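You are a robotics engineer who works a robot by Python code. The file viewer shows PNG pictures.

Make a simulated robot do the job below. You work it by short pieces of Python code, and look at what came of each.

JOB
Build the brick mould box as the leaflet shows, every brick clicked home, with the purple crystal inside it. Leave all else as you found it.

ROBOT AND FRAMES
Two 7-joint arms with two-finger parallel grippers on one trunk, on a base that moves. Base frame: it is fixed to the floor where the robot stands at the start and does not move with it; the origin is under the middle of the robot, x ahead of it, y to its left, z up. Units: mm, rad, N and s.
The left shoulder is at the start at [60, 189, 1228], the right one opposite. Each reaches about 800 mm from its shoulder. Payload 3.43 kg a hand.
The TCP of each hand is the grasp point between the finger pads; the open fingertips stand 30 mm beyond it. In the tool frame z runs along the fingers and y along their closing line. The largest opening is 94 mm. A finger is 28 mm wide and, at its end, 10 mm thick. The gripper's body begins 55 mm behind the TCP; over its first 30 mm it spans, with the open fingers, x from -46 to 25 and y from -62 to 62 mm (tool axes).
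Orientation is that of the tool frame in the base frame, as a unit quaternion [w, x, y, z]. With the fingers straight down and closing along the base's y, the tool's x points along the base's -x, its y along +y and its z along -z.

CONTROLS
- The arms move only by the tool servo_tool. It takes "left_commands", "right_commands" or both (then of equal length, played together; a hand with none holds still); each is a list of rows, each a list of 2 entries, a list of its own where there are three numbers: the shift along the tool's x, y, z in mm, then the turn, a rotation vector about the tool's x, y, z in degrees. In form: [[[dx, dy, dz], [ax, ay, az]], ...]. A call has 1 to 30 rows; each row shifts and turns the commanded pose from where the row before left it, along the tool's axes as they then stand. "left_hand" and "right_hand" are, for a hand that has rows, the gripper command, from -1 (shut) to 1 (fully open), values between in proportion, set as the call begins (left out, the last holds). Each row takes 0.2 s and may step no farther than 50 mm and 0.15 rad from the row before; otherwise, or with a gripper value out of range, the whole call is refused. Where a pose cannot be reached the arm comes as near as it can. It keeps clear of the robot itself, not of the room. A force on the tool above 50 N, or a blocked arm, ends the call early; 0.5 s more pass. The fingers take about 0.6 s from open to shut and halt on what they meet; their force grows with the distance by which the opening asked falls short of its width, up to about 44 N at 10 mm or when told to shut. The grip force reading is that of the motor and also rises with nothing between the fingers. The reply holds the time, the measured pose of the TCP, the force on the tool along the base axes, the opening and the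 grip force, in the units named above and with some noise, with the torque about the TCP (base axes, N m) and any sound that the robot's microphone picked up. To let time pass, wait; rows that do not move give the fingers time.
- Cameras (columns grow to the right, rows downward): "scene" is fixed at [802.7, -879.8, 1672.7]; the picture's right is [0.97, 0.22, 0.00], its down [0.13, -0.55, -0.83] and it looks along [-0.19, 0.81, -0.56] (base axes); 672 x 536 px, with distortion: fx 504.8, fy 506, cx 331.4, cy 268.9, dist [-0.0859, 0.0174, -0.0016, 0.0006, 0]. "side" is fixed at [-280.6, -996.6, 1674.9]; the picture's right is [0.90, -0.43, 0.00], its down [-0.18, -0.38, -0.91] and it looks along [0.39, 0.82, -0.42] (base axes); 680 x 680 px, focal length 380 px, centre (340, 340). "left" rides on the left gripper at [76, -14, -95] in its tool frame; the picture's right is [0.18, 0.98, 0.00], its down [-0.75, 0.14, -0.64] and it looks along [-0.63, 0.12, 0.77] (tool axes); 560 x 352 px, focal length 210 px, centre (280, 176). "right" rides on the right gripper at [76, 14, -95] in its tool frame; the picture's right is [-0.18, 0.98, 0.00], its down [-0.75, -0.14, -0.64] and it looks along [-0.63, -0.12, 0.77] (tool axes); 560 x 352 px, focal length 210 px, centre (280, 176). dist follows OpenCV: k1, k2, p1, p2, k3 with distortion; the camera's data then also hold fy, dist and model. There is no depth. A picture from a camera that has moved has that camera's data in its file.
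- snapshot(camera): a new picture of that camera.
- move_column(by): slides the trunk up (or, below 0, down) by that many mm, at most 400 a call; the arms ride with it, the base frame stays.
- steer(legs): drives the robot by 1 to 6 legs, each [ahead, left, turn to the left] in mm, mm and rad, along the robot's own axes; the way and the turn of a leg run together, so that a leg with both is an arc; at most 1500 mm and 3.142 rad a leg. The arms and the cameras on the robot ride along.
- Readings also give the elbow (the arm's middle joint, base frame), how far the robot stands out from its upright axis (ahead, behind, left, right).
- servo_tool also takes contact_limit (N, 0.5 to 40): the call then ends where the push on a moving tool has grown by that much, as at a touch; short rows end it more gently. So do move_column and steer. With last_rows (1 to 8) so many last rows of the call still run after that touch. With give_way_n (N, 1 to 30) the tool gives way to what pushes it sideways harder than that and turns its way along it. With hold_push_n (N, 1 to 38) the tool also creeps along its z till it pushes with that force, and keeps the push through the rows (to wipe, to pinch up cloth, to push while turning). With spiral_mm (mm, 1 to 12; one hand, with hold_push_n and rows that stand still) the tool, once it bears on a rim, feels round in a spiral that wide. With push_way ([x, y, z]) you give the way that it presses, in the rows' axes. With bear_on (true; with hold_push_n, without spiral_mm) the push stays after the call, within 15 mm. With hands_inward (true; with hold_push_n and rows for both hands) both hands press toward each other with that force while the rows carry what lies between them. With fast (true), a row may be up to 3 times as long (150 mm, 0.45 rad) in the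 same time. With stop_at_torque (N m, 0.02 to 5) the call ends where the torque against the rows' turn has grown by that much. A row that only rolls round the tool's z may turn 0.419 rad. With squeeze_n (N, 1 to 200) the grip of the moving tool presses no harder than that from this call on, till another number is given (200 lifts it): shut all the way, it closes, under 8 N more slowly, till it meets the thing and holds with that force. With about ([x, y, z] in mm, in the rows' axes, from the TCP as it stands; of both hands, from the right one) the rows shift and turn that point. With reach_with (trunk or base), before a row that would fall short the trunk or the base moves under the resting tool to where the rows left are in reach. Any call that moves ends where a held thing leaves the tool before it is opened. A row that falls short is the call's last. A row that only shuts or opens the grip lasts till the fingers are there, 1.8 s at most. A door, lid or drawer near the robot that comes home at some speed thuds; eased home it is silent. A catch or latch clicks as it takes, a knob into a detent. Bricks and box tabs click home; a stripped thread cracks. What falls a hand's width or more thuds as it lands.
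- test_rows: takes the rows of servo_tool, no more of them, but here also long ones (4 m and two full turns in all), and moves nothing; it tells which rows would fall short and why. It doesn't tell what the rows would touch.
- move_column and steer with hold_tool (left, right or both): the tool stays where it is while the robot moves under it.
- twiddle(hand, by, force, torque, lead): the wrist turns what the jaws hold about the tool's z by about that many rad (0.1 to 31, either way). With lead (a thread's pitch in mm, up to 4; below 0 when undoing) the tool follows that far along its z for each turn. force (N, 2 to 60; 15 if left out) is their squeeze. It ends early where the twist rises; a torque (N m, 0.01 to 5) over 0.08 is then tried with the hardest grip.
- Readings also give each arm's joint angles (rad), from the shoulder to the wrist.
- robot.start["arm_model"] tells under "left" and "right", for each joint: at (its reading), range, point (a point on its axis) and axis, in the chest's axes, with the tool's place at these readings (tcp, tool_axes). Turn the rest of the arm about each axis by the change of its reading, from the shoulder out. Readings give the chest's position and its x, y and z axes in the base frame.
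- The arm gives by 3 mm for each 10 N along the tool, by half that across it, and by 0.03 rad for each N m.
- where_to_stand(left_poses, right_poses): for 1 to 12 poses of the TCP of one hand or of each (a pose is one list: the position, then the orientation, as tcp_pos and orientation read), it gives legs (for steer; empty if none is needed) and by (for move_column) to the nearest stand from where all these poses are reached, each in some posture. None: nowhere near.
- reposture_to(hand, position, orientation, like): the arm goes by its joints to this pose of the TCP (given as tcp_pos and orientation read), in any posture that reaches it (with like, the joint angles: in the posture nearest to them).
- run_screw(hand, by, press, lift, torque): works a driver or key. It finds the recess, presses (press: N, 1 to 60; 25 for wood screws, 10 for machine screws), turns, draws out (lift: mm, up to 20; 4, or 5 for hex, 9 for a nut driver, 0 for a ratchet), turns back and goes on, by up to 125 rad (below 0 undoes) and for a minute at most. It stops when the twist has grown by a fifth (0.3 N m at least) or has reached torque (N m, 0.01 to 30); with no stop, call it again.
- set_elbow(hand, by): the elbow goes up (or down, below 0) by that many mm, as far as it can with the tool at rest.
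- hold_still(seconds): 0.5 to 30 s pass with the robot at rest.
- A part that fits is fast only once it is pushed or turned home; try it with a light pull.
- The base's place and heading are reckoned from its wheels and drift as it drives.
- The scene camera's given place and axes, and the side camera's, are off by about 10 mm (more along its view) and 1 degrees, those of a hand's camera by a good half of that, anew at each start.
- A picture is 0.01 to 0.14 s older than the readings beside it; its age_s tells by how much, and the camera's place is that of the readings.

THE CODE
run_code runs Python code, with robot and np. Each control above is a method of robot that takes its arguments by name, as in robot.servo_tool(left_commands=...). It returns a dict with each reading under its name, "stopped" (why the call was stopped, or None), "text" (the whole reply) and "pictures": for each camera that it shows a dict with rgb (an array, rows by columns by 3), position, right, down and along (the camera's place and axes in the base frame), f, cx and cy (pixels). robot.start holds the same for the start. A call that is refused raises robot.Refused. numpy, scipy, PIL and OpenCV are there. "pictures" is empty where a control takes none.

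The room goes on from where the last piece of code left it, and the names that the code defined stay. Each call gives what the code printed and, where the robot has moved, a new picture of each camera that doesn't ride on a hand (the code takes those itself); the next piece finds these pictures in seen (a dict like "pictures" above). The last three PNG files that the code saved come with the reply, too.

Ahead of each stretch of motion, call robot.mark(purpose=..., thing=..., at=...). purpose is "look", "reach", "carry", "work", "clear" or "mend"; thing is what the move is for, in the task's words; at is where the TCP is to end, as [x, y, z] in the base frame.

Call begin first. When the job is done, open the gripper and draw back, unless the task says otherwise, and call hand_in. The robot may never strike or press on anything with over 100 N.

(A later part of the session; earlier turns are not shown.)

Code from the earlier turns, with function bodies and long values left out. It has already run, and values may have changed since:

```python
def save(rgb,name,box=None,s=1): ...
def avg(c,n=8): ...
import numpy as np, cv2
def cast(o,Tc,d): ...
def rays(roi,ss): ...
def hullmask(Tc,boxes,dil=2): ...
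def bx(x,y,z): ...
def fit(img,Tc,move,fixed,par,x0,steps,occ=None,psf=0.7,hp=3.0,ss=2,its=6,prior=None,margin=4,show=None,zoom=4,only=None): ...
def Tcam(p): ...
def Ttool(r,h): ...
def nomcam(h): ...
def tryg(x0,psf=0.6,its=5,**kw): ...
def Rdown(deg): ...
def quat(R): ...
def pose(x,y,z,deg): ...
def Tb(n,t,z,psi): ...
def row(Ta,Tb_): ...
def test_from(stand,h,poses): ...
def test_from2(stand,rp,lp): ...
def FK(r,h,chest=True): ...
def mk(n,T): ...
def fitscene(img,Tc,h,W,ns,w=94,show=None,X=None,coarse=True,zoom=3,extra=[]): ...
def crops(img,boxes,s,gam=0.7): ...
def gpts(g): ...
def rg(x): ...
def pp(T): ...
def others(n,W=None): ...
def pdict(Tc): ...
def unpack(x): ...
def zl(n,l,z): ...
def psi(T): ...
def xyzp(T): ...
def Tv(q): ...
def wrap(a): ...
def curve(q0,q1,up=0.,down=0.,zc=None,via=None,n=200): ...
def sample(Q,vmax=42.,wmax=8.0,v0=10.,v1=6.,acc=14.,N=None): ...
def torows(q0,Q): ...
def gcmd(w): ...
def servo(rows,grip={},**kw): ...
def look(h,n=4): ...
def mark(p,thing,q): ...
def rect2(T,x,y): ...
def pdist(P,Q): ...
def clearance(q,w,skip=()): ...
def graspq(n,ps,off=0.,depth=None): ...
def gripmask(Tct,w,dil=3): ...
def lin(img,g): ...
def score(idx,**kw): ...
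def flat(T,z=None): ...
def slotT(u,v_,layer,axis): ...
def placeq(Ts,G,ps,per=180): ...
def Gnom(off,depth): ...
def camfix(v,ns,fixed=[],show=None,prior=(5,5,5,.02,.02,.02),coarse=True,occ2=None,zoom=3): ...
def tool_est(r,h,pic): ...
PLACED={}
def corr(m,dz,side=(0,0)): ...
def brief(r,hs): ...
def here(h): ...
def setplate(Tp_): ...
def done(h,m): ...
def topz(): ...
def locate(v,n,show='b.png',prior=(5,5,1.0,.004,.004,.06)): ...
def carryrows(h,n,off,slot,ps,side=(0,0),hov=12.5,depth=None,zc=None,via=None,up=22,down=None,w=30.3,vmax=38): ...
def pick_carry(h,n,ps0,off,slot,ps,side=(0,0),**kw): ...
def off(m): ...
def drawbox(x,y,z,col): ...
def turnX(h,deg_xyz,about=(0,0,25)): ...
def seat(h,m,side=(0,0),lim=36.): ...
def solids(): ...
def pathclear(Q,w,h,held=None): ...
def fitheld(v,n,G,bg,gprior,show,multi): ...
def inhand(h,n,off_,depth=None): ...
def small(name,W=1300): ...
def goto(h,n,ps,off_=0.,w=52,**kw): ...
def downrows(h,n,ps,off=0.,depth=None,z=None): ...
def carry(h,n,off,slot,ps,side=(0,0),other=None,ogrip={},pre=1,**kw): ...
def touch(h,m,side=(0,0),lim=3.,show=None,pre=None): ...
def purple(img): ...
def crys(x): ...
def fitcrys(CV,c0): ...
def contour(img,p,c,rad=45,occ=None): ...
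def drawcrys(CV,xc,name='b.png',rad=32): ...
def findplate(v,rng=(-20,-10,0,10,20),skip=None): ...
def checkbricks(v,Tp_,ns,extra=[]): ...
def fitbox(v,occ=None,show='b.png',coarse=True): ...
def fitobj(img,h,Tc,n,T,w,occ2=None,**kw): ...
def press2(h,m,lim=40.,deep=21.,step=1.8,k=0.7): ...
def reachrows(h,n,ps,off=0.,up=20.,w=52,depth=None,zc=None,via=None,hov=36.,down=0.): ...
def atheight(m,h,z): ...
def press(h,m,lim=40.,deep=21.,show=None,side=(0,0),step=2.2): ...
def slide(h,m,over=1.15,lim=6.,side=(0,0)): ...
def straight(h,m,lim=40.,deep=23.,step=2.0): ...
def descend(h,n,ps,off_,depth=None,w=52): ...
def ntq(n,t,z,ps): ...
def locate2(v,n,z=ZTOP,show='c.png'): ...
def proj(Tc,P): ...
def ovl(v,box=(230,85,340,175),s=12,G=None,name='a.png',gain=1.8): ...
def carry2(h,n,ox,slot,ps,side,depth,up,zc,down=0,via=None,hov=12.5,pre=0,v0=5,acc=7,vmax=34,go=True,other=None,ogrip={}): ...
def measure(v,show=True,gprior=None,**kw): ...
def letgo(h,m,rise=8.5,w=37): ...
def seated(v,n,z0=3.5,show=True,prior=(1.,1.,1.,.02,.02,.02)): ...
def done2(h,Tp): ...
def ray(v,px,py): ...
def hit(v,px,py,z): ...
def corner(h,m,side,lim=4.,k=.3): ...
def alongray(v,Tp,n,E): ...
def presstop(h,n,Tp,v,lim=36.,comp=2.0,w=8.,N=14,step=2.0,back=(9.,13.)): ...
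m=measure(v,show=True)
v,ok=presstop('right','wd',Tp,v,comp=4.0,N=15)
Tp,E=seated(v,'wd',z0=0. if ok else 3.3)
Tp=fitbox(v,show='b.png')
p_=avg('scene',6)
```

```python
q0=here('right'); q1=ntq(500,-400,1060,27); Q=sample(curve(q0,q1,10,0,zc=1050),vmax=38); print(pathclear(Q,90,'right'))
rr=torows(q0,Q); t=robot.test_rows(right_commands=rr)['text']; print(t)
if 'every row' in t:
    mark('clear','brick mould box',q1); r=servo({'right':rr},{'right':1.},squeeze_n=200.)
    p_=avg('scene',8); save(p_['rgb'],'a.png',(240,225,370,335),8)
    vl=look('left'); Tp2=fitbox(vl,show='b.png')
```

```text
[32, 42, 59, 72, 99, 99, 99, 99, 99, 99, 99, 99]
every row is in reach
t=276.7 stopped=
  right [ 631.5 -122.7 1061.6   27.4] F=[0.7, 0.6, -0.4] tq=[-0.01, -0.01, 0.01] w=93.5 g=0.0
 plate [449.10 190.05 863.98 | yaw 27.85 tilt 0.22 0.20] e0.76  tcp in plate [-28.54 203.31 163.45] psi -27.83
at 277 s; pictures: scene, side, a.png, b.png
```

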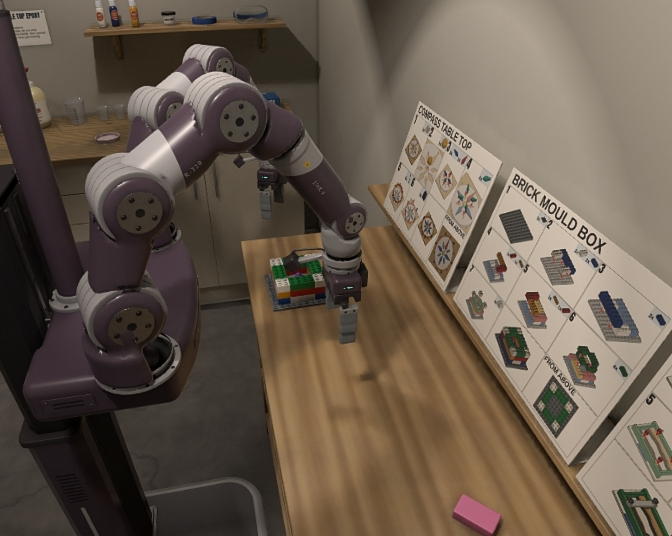

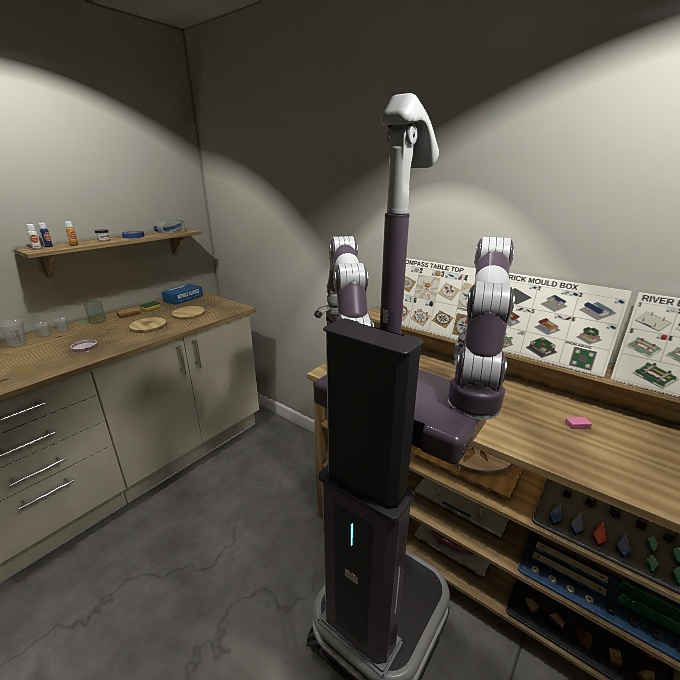

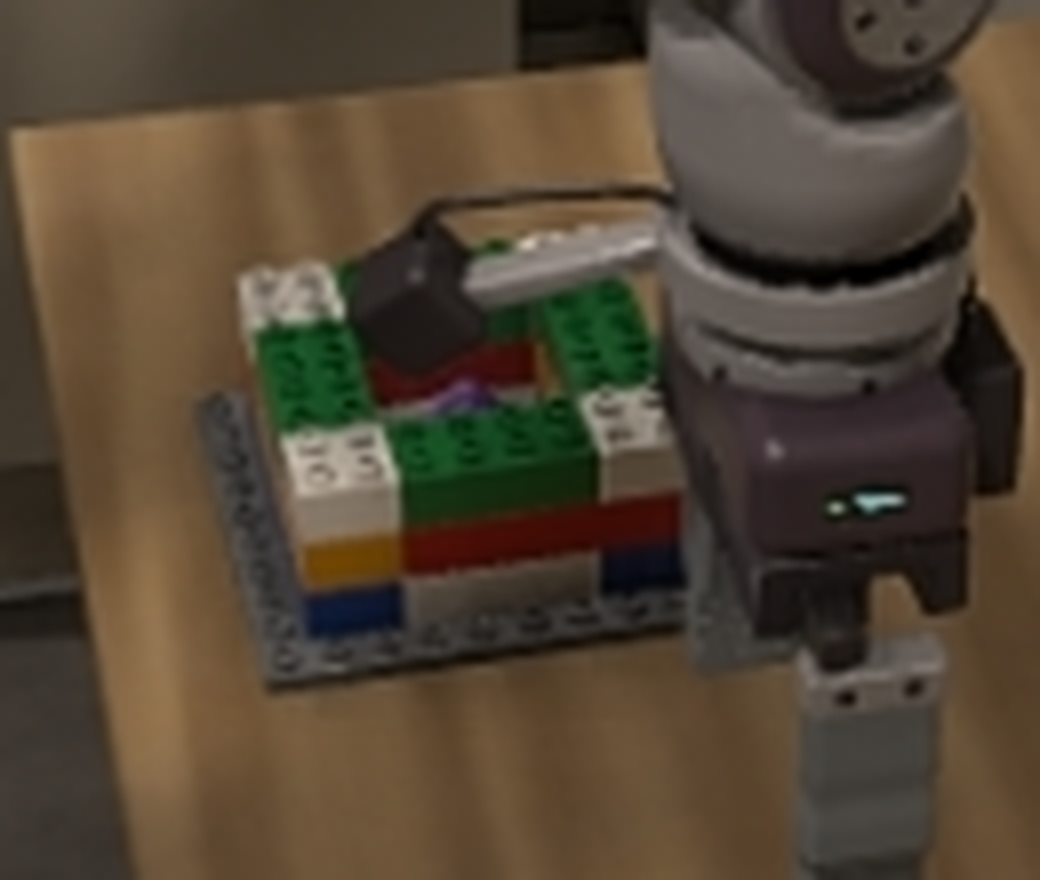

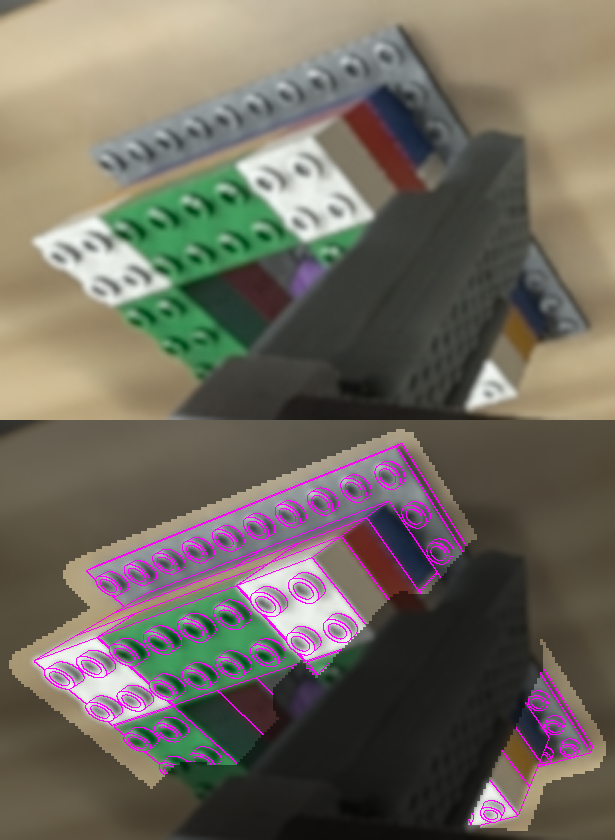

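Request:
hand_in()

```text
Handed in.
```

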